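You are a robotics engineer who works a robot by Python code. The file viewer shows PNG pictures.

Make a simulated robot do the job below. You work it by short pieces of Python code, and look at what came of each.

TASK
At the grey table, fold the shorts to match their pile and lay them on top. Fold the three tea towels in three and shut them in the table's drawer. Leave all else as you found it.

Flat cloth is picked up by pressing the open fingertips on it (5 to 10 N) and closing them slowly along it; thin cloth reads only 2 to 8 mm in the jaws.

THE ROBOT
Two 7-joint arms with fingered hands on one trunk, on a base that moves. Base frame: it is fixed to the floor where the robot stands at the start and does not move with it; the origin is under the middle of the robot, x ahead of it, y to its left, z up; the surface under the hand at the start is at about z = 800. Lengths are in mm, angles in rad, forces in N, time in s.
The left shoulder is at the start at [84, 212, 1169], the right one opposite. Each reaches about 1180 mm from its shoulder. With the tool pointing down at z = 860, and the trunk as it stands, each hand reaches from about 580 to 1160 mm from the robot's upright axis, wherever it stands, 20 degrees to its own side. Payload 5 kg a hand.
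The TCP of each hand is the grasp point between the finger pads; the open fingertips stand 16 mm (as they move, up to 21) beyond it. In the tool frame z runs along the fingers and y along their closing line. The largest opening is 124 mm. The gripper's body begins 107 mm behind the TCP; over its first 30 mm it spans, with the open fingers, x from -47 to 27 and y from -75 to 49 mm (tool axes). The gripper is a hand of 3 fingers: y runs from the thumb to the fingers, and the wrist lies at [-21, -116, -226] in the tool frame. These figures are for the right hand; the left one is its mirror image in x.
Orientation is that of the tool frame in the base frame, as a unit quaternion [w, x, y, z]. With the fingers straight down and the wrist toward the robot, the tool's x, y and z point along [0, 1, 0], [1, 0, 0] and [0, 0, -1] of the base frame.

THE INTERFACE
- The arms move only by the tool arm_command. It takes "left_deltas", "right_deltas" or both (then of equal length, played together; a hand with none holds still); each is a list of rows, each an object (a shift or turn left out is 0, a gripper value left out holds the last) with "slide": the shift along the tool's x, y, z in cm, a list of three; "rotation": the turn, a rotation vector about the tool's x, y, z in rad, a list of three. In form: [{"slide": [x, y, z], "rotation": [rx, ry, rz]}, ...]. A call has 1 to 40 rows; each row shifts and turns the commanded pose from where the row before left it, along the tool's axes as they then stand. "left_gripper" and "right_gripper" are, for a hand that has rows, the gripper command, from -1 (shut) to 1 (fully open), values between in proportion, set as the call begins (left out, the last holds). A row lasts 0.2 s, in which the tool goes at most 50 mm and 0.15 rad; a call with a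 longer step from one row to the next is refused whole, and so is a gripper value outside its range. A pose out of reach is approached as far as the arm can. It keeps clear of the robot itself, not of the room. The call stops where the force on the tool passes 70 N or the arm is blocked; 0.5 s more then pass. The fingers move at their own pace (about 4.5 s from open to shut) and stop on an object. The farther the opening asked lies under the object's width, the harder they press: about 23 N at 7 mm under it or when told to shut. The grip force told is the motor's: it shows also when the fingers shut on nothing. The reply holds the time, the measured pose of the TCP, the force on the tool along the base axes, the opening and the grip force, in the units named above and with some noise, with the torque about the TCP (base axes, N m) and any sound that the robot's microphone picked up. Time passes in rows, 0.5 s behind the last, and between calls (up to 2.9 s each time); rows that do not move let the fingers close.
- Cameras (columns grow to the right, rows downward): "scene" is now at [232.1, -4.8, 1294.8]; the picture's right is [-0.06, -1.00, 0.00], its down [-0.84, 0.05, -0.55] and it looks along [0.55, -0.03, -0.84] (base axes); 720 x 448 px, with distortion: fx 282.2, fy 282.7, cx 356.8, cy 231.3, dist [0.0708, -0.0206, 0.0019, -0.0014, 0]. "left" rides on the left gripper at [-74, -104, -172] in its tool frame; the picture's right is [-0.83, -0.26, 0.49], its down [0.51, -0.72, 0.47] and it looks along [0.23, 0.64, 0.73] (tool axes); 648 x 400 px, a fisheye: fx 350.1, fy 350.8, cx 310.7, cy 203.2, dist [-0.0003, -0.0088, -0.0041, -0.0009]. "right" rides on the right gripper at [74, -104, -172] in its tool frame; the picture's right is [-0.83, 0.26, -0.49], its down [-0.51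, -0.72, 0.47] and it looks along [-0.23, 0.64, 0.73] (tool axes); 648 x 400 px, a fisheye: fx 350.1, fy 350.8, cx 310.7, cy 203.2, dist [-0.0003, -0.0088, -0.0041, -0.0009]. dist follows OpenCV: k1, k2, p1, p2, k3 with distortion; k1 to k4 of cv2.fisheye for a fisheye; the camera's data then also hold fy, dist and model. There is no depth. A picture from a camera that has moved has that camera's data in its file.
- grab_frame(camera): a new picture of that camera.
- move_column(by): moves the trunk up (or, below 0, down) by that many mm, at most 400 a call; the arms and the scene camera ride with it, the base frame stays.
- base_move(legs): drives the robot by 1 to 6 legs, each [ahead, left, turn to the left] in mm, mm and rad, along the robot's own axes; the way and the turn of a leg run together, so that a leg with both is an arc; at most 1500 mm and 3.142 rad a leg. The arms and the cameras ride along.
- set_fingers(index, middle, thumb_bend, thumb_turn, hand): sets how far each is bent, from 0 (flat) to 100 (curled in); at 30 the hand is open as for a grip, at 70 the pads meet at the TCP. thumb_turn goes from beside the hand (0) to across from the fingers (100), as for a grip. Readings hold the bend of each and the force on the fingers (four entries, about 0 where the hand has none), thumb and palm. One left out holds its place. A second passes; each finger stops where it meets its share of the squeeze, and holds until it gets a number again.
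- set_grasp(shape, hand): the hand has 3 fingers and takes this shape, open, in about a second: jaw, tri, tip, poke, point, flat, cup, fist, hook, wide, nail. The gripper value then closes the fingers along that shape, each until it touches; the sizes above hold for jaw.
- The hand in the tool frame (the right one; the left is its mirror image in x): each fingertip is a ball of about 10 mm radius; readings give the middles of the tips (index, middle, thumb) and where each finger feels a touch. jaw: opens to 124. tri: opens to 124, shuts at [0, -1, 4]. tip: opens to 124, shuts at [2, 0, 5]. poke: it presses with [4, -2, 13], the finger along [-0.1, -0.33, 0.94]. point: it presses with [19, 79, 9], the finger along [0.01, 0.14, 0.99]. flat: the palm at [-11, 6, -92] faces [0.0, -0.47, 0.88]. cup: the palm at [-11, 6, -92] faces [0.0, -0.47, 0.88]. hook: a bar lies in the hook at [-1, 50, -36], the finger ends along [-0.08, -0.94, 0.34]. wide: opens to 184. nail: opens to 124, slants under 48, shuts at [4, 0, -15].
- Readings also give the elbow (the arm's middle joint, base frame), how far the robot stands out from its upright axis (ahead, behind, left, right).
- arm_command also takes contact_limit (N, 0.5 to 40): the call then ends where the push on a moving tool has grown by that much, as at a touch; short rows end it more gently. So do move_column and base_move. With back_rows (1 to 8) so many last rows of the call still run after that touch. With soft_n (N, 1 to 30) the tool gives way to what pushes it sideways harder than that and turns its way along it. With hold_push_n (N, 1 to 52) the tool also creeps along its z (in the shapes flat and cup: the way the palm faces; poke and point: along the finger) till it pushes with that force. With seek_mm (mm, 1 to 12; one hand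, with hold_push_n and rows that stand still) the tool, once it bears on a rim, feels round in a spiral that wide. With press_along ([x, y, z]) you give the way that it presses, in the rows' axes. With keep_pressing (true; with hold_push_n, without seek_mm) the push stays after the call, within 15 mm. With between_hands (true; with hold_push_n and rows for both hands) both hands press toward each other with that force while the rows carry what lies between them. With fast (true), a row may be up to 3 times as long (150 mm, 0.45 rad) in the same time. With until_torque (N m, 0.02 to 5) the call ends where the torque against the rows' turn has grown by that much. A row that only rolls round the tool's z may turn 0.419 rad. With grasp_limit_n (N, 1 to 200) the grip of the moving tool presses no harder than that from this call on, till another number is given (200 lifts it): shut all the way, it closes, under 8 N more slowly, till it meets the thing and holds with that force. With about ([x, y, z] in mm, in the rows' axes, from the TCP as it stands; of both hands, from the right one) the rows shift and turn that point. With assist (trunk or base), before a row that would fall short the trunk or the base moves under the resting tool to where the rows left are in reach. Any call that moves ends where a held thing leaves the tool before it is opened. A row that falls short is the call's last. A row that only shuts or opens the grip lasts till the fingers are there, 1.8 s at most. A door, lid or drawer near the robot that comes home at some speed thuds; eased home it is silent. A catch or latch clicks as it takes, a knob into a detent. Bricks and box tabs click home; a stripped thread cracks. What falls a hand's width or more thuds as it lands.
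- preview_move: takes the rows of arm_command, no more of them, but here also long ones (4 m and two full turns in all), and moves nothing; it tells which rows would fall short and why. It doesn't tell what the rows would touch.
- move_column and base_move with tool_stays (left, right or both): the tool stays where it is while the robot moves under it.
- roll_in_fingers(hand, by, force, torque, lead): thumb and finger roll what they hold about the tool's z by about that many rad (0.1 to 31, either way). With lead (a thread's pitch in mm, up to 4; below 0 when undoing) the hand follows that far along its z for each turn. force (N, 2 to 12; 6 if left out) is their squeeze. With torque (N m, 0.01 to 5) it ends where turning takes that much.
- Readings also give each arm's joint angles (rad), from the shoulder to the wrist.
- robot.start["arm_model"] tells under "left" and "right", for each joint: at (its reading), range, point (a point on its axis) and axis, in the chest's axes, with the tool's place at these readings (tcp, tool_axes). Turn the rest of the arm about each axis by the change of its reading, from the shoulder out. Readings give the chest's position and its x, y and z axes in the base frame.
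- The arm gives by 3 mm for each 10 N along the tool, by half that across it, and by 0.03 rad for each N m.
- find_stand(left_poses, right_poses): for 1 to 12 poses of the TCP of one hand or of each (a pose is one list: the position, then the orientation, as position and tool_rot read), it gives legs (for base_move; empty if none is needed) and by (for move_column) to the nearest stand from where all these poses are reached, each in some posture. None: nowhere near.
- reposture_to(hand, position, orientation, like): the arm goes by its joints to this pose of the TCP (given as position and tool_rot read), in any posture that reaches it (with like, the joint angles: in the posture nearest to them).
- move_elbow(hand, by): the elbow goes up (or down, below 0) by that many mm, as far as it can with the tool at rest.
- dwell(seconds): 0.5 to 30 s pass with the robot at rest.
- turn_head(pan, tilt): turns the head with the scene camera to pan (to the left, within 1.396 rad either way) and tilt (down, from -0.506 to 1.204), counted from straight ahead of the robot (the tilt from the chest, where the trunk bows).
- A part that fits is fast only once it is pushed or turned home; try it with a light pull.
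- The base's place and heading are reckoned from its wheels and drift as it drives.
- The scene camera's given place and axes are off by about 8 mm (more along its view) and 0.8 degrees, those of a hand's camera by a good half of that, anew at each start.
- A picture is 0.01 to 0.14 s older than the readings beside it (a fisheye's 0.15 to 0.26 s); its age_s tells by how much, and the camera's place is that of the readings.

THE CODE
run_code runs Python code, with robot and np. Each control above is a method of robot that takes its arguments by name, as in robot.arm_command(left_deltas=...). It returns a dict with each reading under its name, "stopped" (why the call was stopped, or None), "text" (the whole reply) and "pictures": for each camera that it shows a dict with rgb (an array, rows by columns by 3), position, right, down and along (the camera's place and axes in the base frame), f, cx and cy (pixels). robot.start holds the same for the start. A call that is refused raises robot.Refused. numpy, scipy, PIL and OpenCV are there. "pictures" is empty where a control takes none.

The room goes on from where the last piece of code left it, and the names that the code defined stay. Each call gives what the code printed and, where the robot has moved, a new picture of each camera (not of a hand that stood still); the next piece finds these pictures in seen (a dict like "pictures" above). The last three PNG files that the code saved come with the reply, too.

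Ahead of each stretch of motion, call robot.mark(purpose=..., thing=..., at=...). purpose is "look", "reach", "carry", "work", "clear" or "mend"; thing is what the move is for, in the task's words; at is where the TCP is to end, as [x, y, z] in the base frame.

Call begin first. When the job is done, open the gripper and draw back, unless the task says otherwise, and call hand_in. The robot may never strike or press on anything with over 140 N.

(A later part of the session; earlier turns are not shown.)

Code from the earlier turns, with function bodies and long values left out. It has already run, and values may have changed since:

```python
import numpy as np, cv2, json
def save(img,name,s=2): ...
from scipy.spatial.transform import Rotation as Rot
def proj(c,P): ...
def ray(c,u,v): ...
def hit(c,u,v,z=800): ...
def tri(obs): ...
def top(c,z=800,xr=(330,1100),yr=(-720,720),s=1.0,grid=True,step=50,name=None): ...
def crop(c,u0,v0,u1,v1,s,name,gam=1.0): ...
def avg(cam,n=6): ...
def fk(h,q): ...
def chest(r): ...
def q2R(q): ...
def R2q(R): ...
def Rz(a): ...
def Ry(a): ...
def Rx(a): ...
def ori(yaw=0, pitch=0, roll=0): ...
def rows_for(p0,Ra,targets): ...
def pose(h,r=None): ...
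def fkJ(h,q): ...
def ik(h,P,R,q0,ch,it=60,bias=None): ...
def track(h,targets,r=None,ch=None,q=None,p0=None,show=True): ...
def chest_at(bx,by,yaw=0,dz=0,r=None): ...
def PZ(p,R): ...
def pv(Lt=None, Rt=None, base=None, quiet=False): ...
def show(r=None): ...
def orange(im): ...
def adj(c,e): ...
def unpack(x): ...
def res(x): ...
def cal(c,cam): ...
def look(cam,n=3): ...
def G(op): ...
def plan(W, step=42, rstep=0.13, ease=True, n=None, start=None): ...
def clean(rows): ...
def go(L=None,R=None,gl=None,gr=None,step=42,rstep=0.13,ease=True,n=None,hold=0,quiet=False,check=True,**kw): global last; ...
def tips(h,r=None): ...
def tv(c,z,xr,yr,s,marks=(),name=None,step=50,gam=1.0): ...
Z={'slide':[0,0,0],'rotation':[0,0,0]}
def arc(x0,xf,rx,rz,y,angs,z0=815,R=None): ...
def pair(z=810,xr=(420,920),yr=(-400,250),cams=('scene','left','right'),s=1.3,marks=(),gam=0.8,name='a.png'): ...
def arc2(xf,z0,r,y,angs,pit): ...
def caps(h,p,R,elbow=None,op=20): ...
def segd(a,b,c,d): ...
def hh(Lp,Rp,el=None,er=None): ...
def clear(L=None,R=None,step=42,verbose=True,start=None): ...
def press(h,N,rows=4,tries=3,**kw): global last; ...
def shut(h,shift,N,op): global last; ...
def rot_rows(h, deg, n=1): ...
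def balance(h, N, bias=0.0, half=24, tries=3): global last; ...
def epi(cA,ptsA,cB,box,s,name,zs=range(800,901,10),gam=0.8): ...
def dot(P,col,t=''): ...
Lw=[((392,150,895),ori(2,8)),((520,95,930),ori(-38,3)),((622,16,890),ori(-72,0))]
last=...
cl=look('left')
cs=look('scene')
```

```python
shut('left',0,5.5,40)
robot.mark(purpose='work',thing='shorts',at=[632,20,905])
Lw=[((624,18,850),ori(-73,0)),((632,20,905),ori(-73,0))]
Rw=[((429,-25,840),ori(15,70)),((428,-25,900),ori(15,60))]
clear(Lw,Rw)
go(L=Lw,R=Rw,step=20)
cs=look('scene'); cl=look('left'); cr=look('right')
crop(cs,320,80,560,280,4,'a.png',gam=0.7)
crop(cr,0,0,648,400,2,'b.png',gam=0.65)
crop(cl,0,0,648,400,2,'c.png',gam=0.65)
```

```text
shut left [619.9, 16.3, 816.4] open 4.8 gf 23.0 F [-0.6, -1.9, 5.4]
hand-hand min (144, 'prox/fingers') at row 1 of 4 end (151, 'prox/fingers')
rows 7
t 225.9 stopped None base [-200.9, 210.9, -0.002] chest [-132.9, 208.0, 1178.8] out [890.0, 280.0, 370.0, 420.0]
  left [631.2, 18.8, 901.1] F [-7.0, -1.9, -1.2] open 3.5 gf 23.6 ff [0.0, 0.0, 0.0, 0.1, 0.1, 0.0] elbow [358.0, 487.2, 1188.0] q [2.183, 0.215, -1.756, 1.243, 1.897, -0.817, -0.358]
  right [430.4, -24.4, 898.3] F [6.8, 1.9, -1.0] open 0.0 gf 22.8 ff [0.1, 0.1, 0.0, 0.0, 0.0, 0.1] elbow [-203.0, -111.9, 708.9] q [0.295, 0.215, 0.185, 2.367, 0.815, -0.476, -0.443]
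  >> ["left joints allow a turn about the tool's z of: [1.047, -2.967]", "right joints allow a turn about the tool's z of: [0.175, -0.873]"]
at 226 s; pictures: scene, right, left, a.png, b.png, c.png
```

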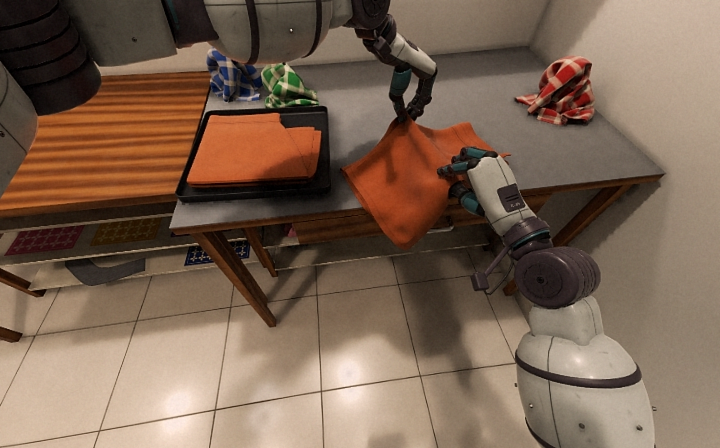

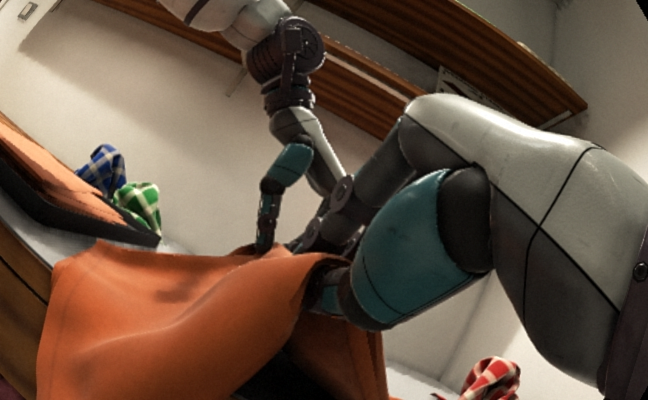

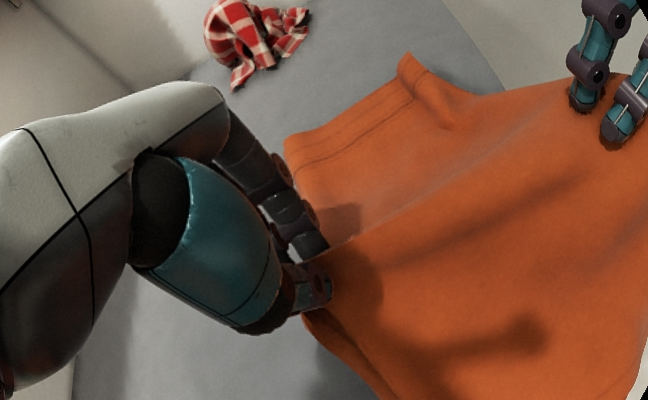

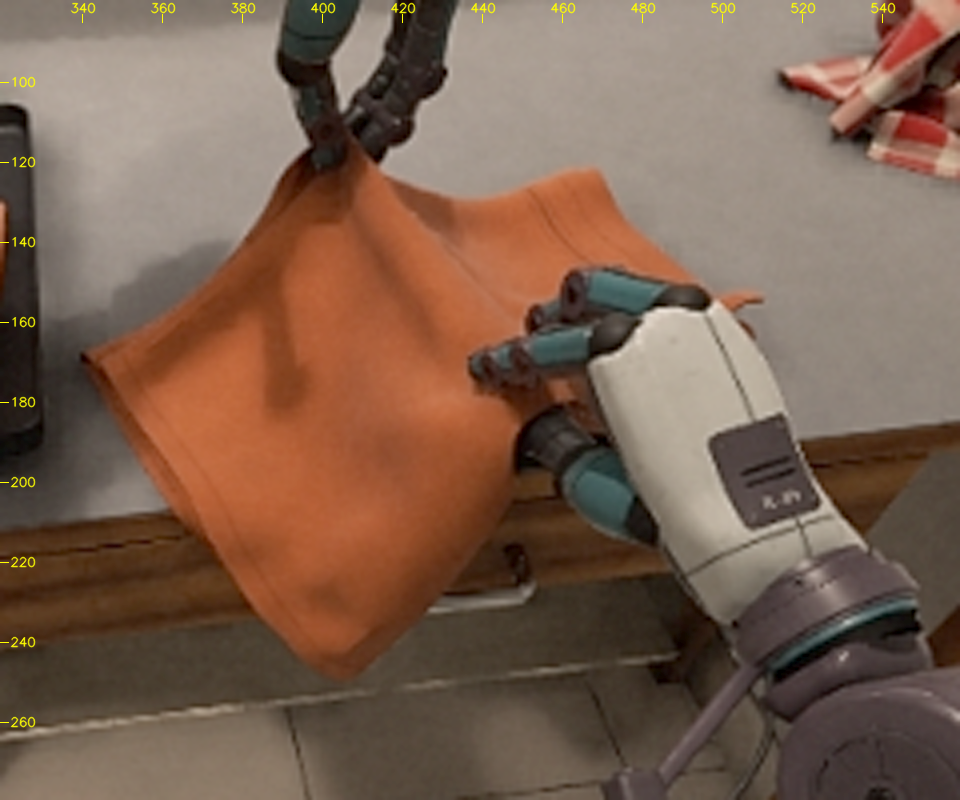

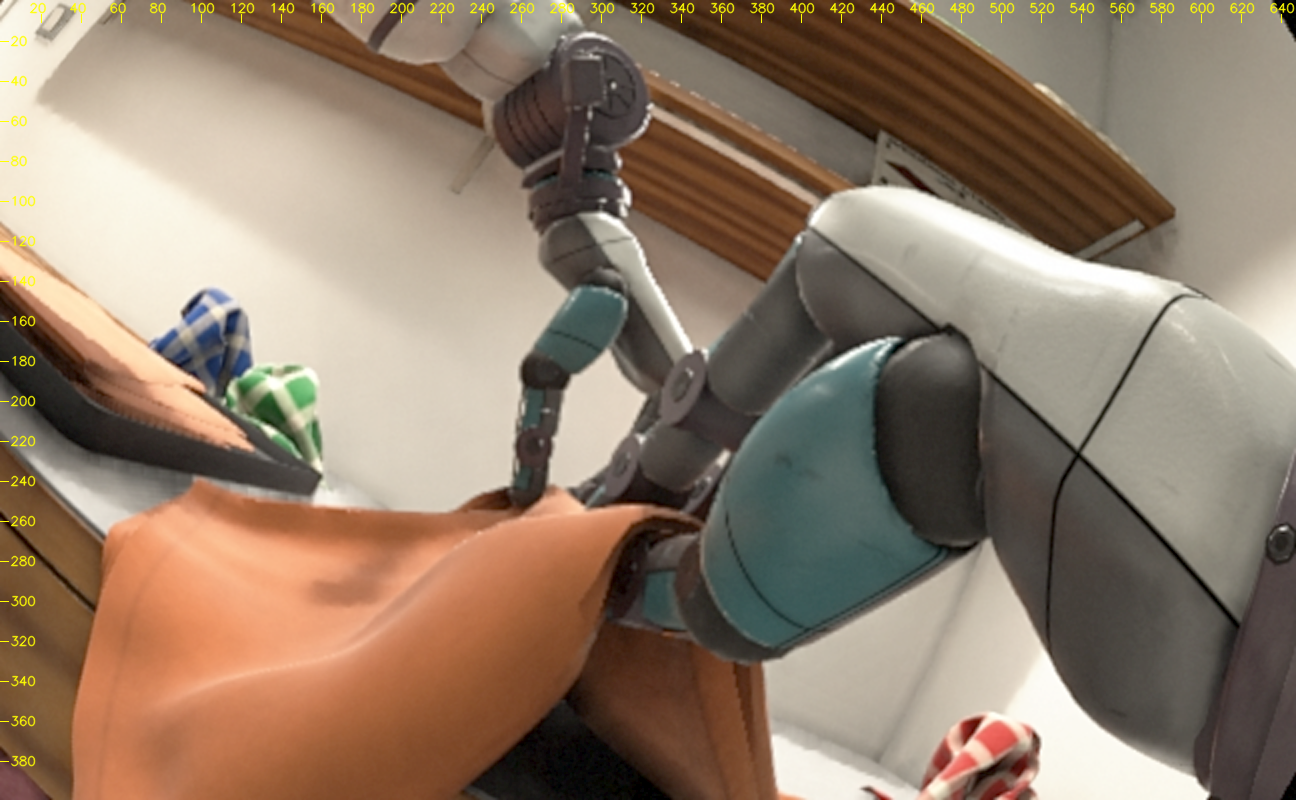

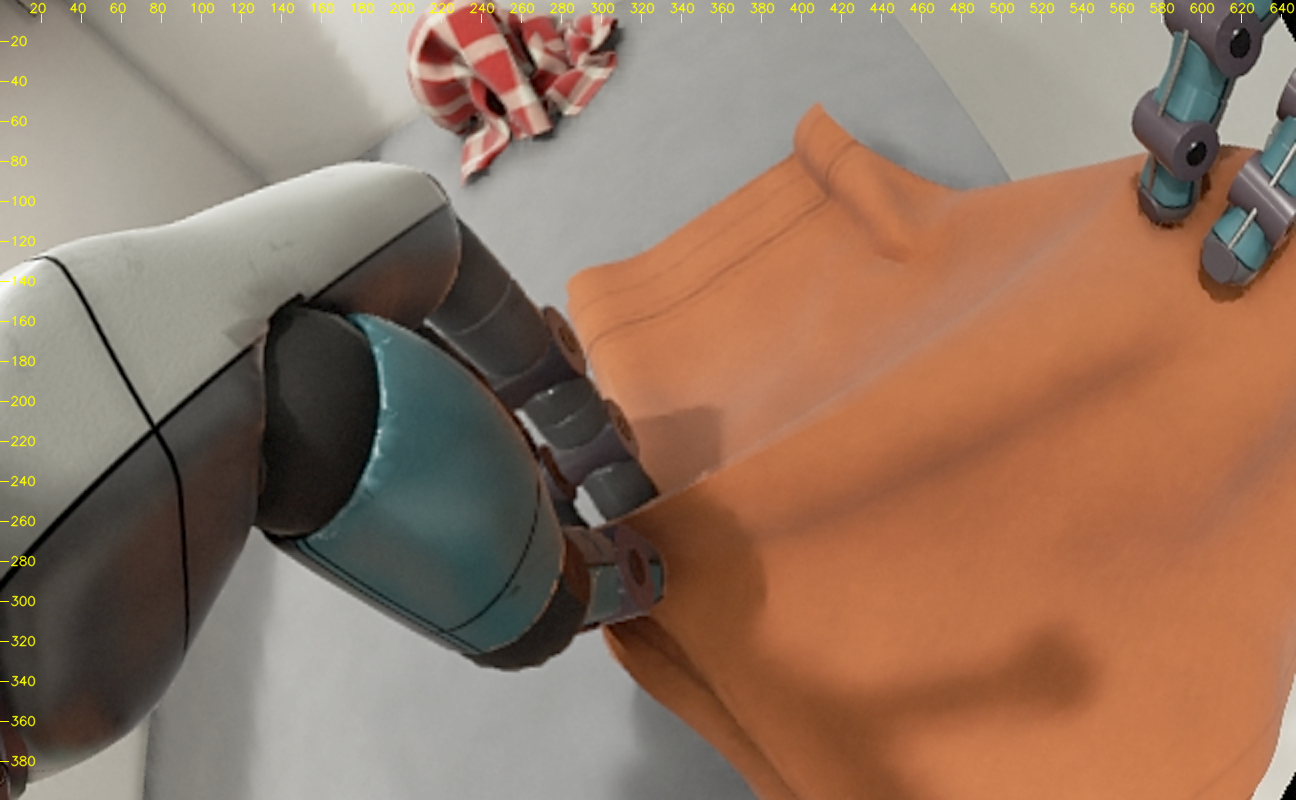

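```python
tv(cs,838,(480,880),(180,600),2.6,name='a.png',gam=0.8)
def pr(c,phi,pl=0,prr=60,roll=0,D=199):
    u=np.array([np.cos(np.radians(phi)),np.sin(np.radians(phi)),0]); c=np.array(c,float)
    RR=Rot.from_rotvec(u*np.radians(roll)).as_matrix()@ori(phi+3,prr)
    return (c+u*D/2,ori(phi-87,pl)),(c-u*D/2,RR)
A=[pr((535,2,1000),17,0,58),pr((570,90,1125),45,4,58),pr((630,250,1150),75,10,58),pr((660,340,1150),90,14,58)]
LA=[a[0] for a in A]; RA=[a[1] for a in A]
pv(LA,RA); clear(LA,RA)
C=[pr((790,397,1150),90,14,58),pr((795,397,1115),90,16,56),pr((730,397,1045),90,24,52,-8),pr((640,397,950),90,35,46,-18),pr((545,397,865),90,45,40,-30)]
for b in [(-70,270,0),(-40,270,0),(-70,320,0),(-100,270,0)]:
    pv([a[0] for a in C],[a[1] for a in C],base=b)
print([hh(*a) for a in C])
```

```text
None every row is in reach
hand-hand min (135, 'prox/fingers') at row 6 of 16 end (138, 'prox/fingers')
(-70, 270, 0) every row is in reach
(-40, 270, 0) left hand would fall short: row 5 (row 5: joint 4 at its end (1 is at the shoulder); short by 52.0 mm and 0.07 rad; the last pose is in reach with the trunk moved by 50.0 mm; with assist the robot looks for a place from which the rows are in reach)
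(-70, 320, 0) every row is in reach
(-100, 270, 0) every row is in reach
[(138, 'prox/fingers'), (138, 'prox/fingers'), (136, 'prox/fingers'), (134, 'prox/fingers'), (133, 'prox/fingers')]
at 226 s; pictures: scene, a.png
```

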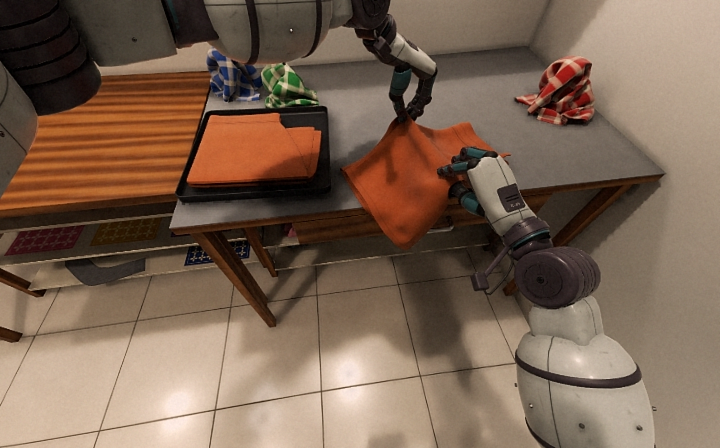

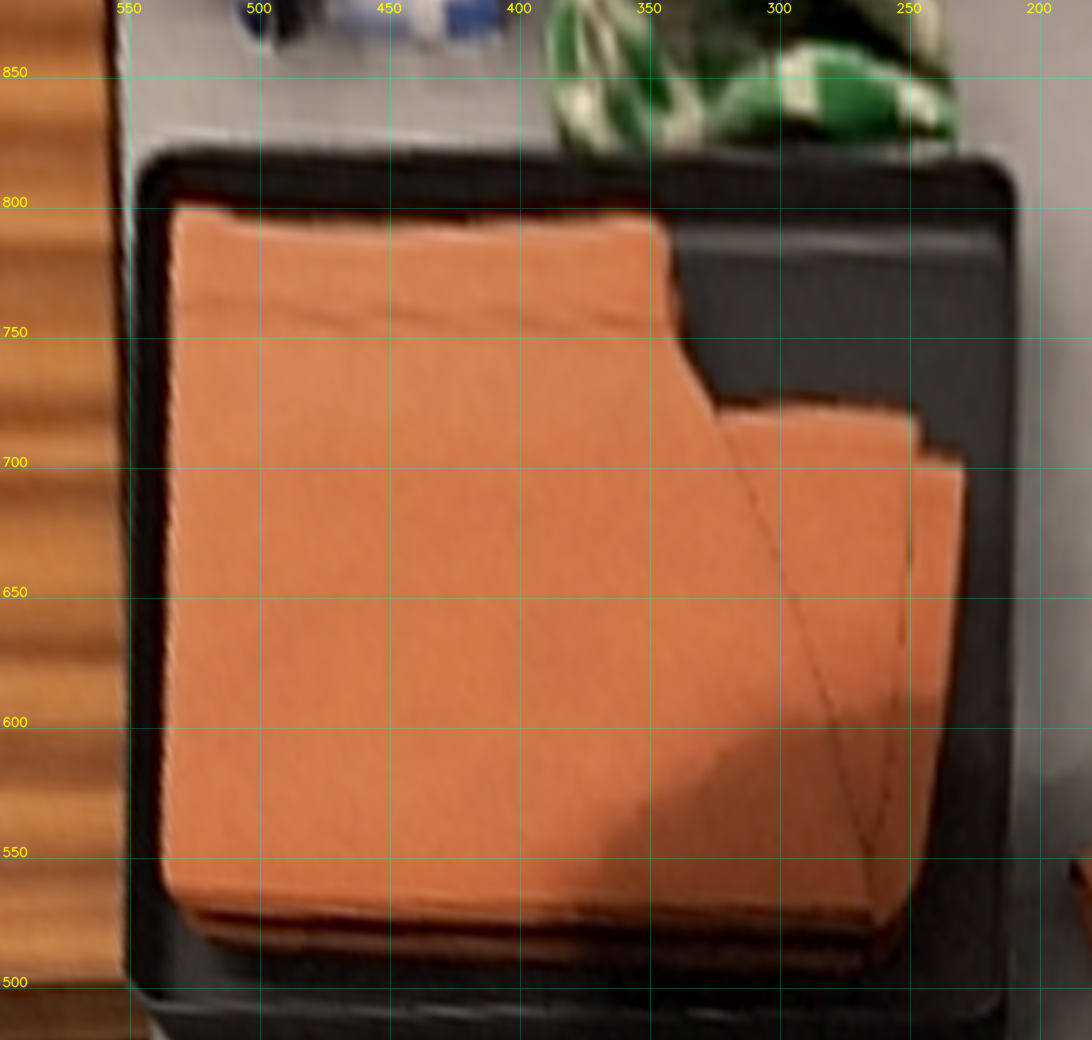

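```python
A=[pr((535,2,1000),17,0,58),pr((570,90,1125),45,4,58),pr((630,250,1150),75,10,58),pr((670,338,1150),89,14,58)]
LA=[a[0] for a in A]; RA=[a[1] for a in A]
robot.mark(purpose='carry',thing='shorts',at=[672,437,1150])
go(L=LA,R=RA,step=30,rstep=0.1)
cs=look('scene'); cl=look('left'); cr=look('right')
crop(cs,120,0,480,260,3,'a.png',gam=0.7)
crop(cr,0,0,648,400,2,'b.png',gam=0.65)
crop(cl,0,0,648,400,2,'c.png',gam=0.65)
```

```text
rows 21
t 231.0 stopped None base [-201.0, 211.0, -0.002] chest [-132.9, 208.0, 1178.9] out [960.0, 280.0, 640.0, 370.0]
  left [673.5, 439.1, 1150.4] F [0.3, -2.9, -1.3] open 3.0 gf 23.4 ff [0.0, 0.0, 0.1, 0.1, 0.0, 0.0] elbow [181.9, 758.0, 1330.2] q [2.663, 0.855, -1.932, 1.749, 1.159, -1.037, 1.08]
  right [667.5, 238.4, 1151.2] F [-0.6, 2.9, -1.7] open 0.0 gf 23.0 ff [0.0, 0.0, 0.0, 0.0, 0.0, 0.0] elbow [312.0, -83.1, 967.0] q [1.618, 0.188, -0.3, 1.133, 1.972, -1.372, -1.018]
  >> ["left joints allow a turn about the tool's z of: [3.491, -2.443]", "right joints allow a turn about the tool's z of: [4.189, -1.047]"]
at 235 s; pictures: scene, right, left, a.png, b.png, c.png
```

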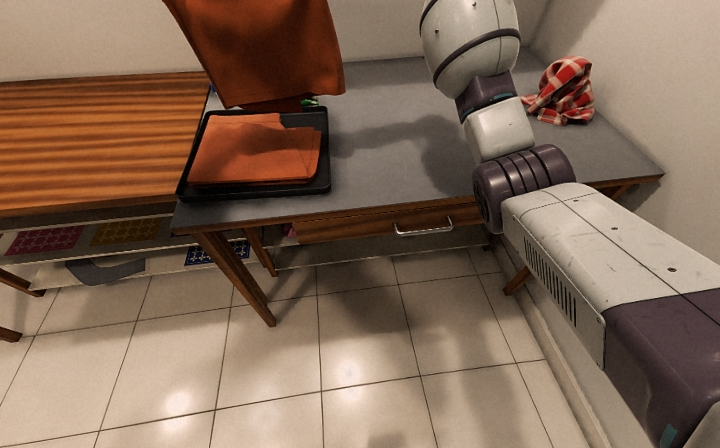

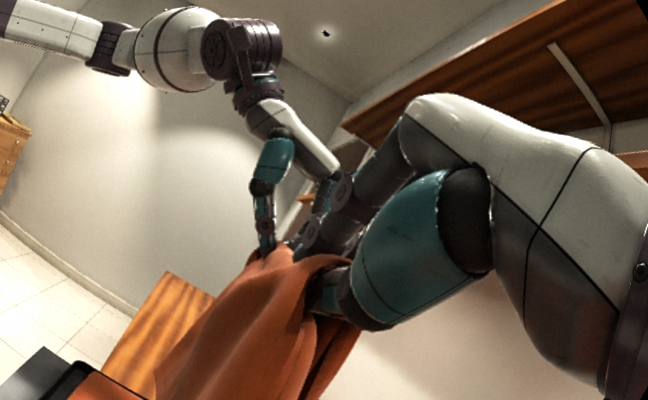

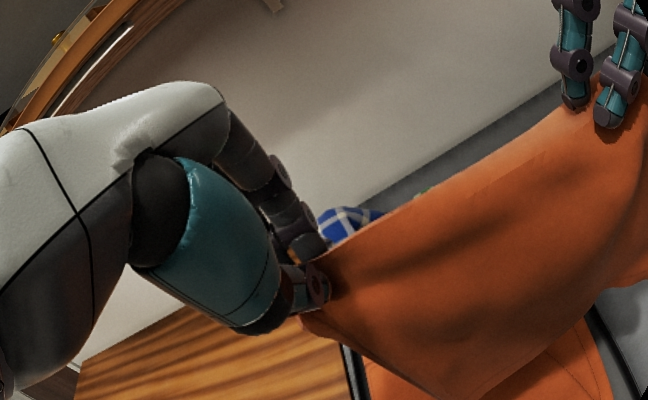

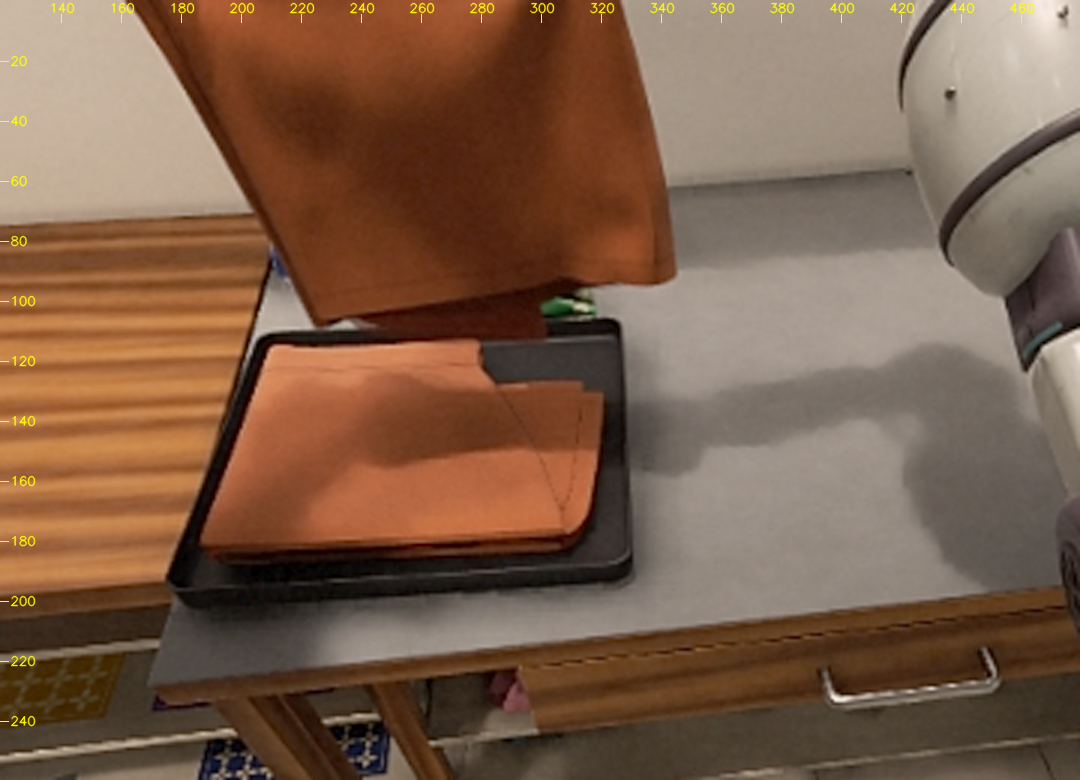

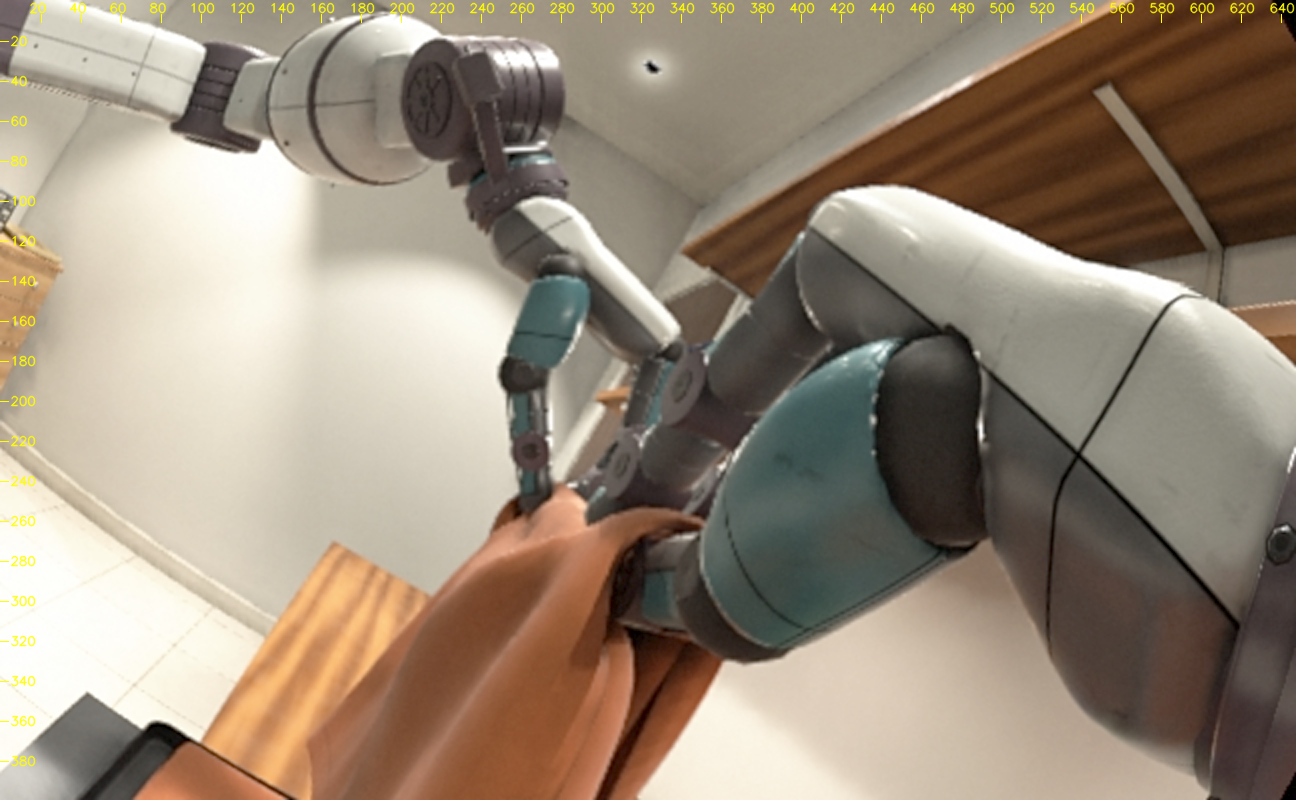

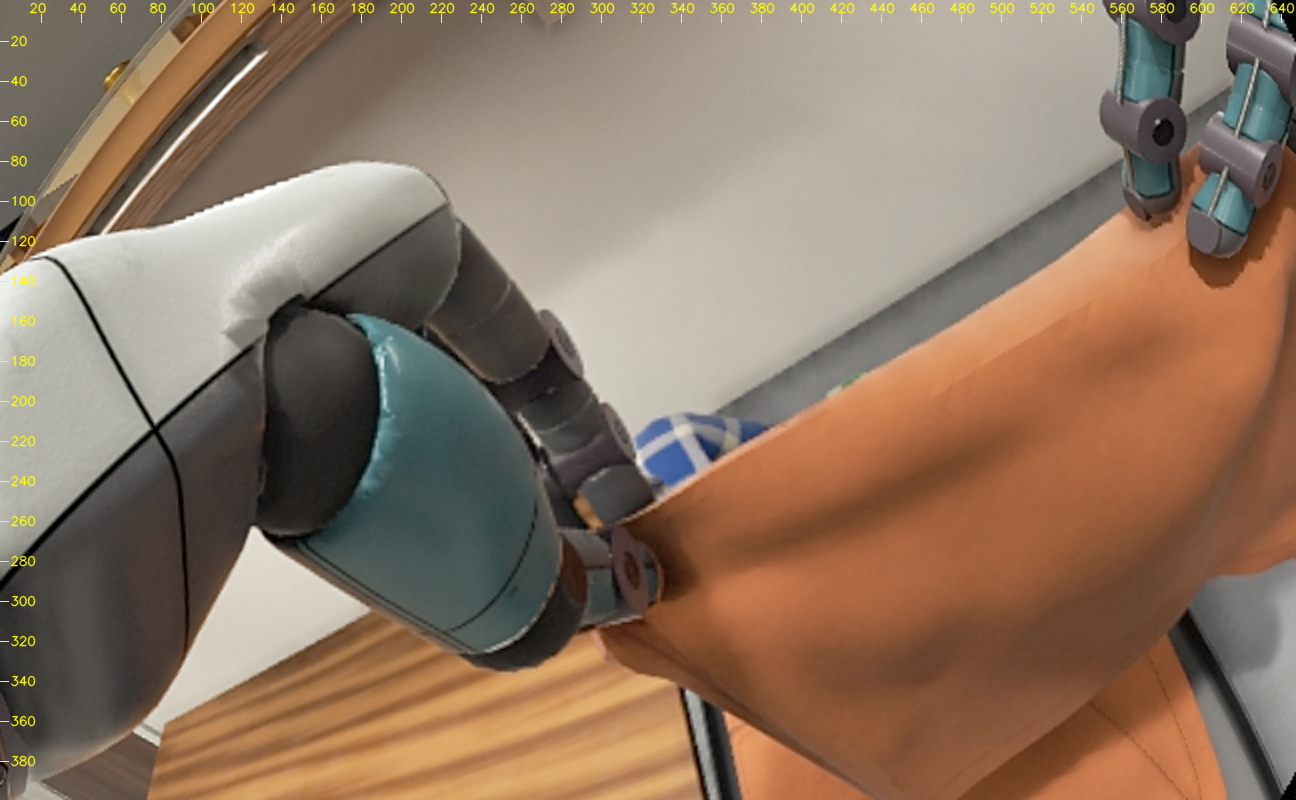

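```python
print('inner hem',tri([(cs,226,107),(cl,459,402)]),tri([(cs,226,107),(cr,155,372)]))
print('hem dip',tri([(cs,310,93),(cl,605,286)]))
def atx(c,u,v,x):
    d=ray(c,u,v); return c['position']+d*(x-c['position'][0])/d[0]
for x in (620,650,680,710): print(x,'hem',atx(cs,226,107,x),atx(cs,344,92,x),'waist',atx(cs,247,110,x),atx(cs,302,112,x))
crop(cs,200,60,360,140,8,'a.png',gam=0.55)
crop(cr,120,220,400,400,4,'b.png',gam=0.6)
```

```text
inner hem (array([621.4, 412.2, 961.2]), [3.5, 3.5]) (array([615.6, 412.6, 960. ]), [3.9, 3.9])
hem dip (array([648. , 238.7, 967.9]), [0.2, 0.2])
620 hem [620.  415.4 961.5] [620.  165.6 980.9] waist [620.  375.4 952.9] [620.  260.6 942. ]
650 hem [650.  426.5 944.4] [650.  164.1 964.7] waist [650.  384.5 935.3] [650.  263.9 923.9]
680 hem [680.  437.7 927.2] [680.  162.6 948.6] waist [680.  393.6 917.7] [680.  267.2 905.7]
710 hem [710.  448.8 910.1] [710.  161.1 932.4] waist [710.  402.8 900.2] [710.  270.5 887.6]
at 235 s; pictures: a.png, b.png
```

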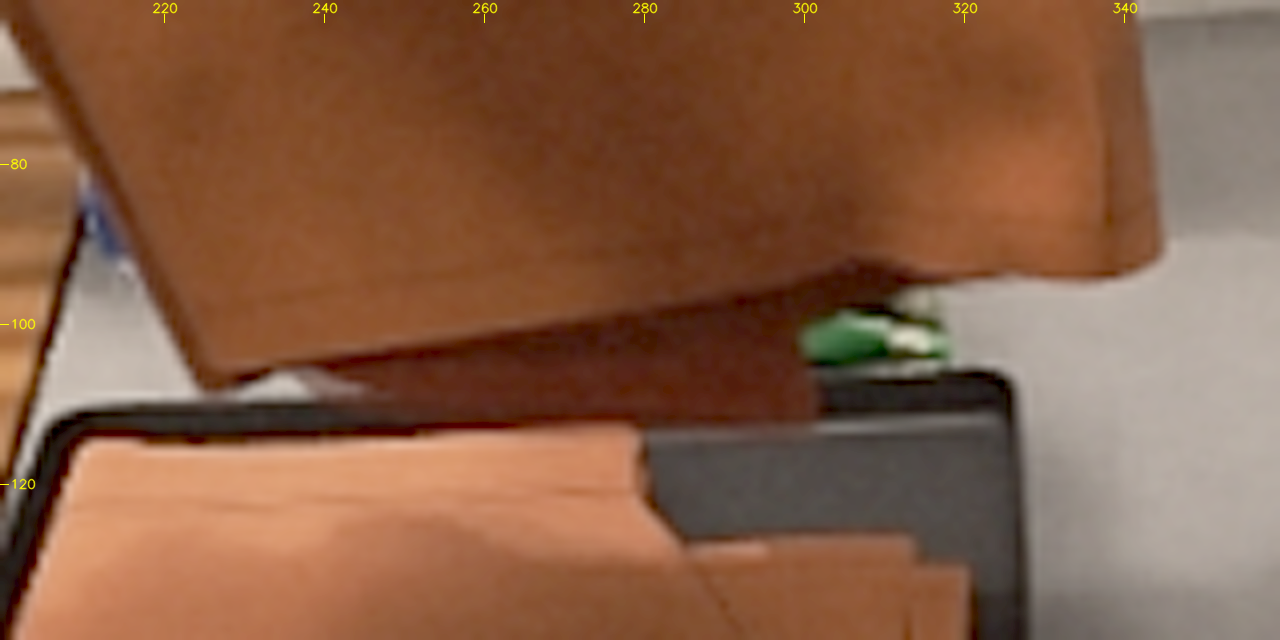

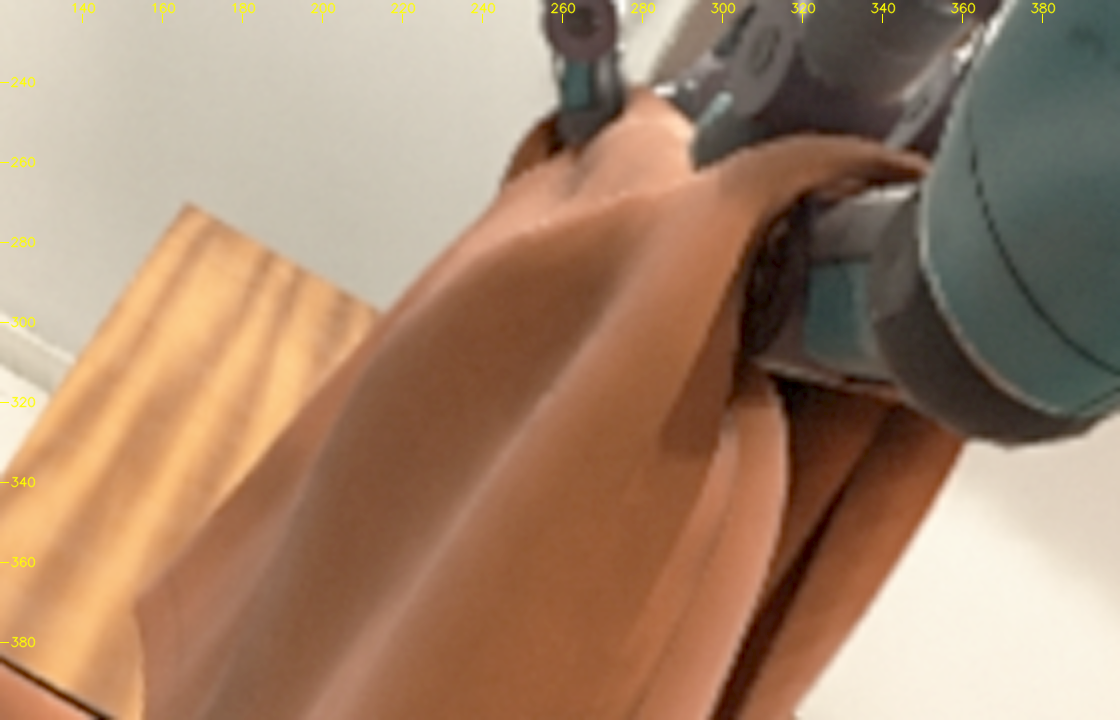

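```python
C=[pr((795,410,1100),89,30,54,-15),pr((775,410,1030),89,42,48,-28),pr((690,410,965),89,45,45,-30),pr((600,410,900),89,45,42,-30),pr((545,410,864),89,45,40,-30)]
for b in [(-71,283,0),(-85,283,0)]:
    pv([a[0] for a in C],[a[1] for a in C],base=b)
robot.mark(purpose='carry',thing='shorts',at=[795,511,1150])
last=robot.base_move(legs=[[122,72,0]])
show()
cs=look('scene'); cl=look('left'); cr=look('right')
crop(cs,120,0,480,260,3,'a.png',gam=0.7)
tv(cs,838,(480,880),(180,600),2.2,name='b.png',gam=0.8)
```

```text
(-71, 283, 0) every row is in reach
(-85, 283, 0) every row is in reach
t 236.5 stopped None base [-77.0, 279.6, -0.0] chest [-10.3, 279.8, 1178.9] out [960.0, 280.0, 640.0, 370.0]
  left [797.2, 509.4, 1150.7] F [0.4, -2.5, -1.3] open 3.0 gf 22.8 ff [0.0, 0.0, 0.0, 0.0, 0.1, 0.0] elbow [307.0, 830.1, 1330.1] q [2.663, 0.855, -1.93, 1.749, 1.161, -1.035, 1.079]
  right [790.1, 309.4, 1150.3] F [-0.2, 2.4, -1.6] open 0.0 gf 22.7 ff [0.1, 0.0, 0.0, 0.0, 0.0, 0.0] elbow [434.1, -12.0, 966.0] q [1.614, 0.188, -0.3, 1.14, 1.967, -1.37, -1.016]
at 241 s; pictures: scene, right, left, a.png, b.png
```

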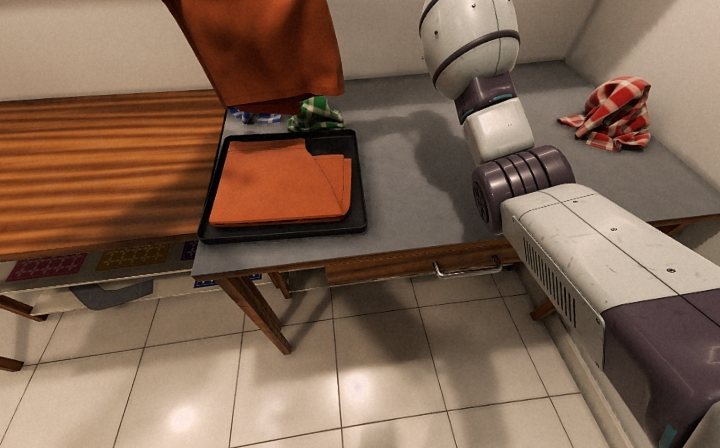

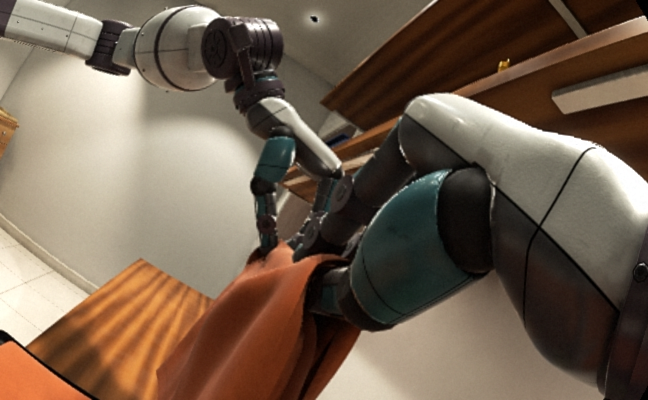

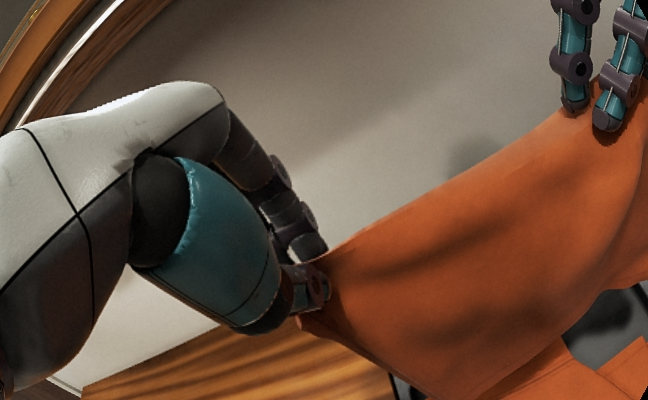

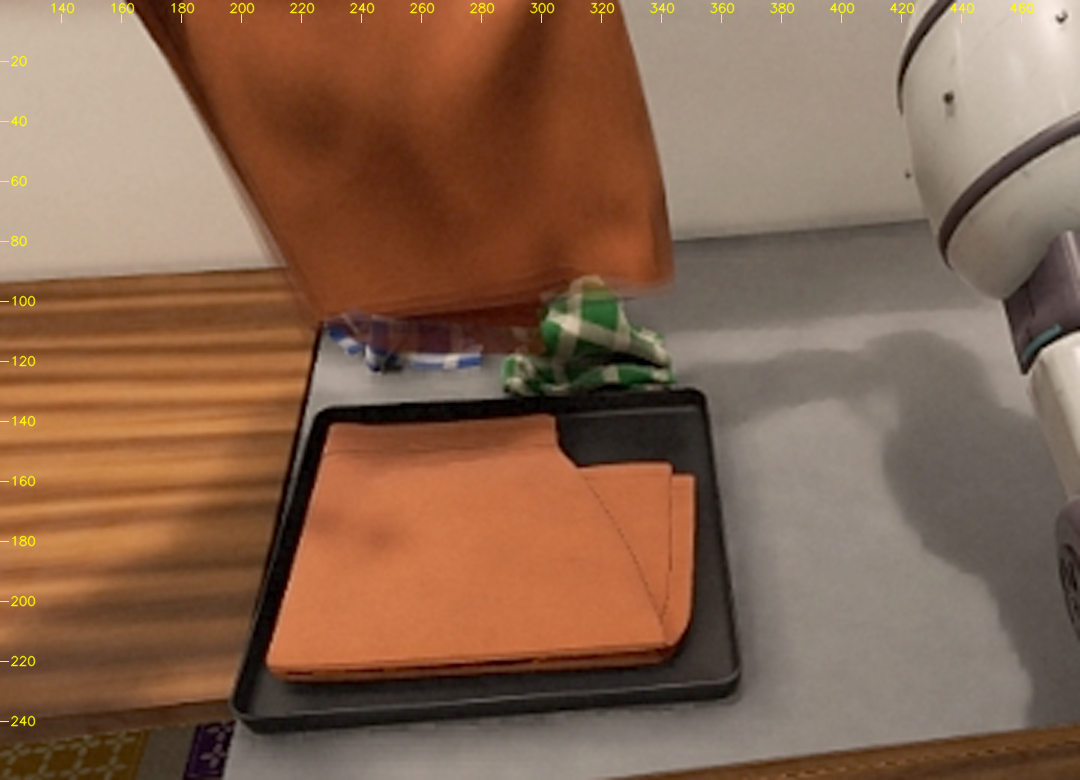

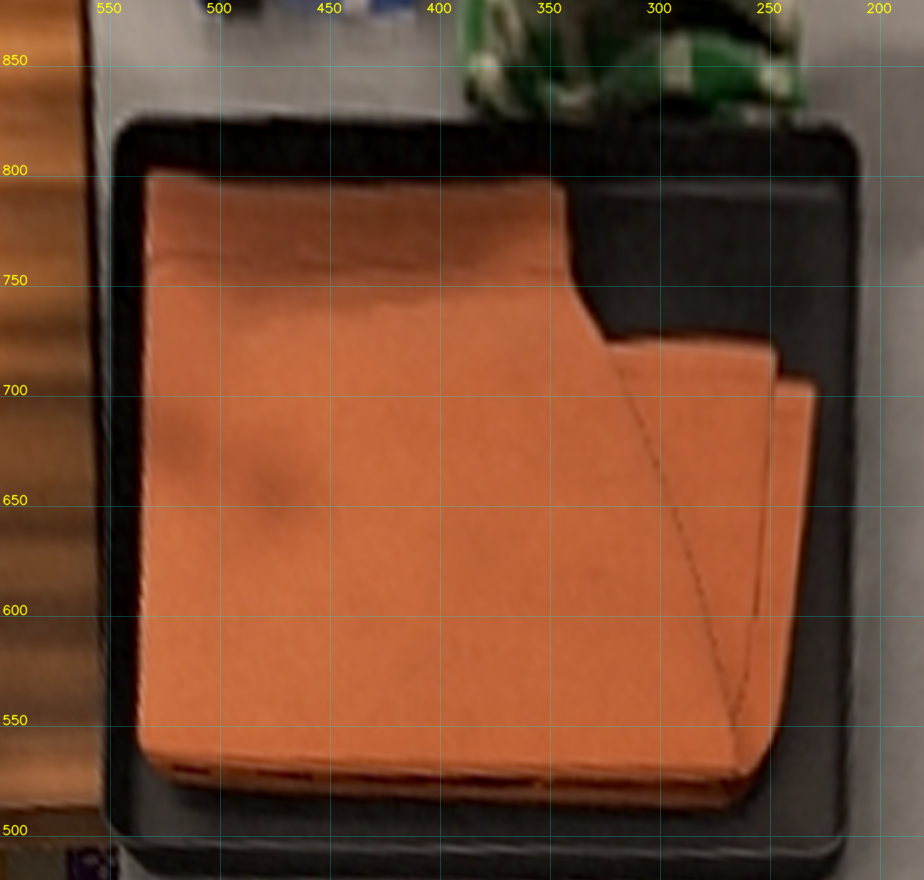

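```python
C=[pr((797,410,1100),89,30,54,-15),pr((780,410,1036),89,42,48,-28)]
robot.mark(purpose='carry',thing='shorts',at=[547,509,864])
go(L=[a[0] for a in C],R=[a[1] for a in C],step=18,rstep=0.07)
cs=look('scene'); cl=look('left'); cr=look('right')
crop(cs,150,0,430,260,4,'a.png',gam=0.7)
crop(cr,0,0,648,400,2,'b.png',gam=0.65)
crop(cl,0,0,648,400,2,'c.png',gam=0.65)
```

```text
rows 10
t 243.6 stopped None base [-77.0, 279.6, -0.0] chest [-10.1, 280.2, 1179.2] out [910.0, 280.0, 680.0, 400.0]
  left [781.2, 508.8, 1035.2] F [0.7, -2.5, -1.5] open 2.8 gf 23.5 ff [0.0, 0.1, 0.0, 0.0, 0.1, 0.0] elbow [293.0, 872.9, 1226.0] q [2.377, 0.99, -1.974, 2.053, 0.122, -1.045, 1.733]
  right [778.4, 311.7, 1035.4] F [-0.6, 2.7, -1.2] open 0.0 gf 23.7 ff [0.0, 0.0, 0.0, 0.0, 0.0, 0.0] elbow [394.0, -35.0, 905.1] q [1.457, 0.241, -0.342, 1.325, 1.806, -1.354, -1.468]
  >> ["left joints allow a turn about the tool's z of: [1.047, -1.745]", "right joints allow a turn about the tool's z of: [2.967, -1.92]"]
at 245 s; pictures: scene, right, left, a.png, b.png, c.png
```

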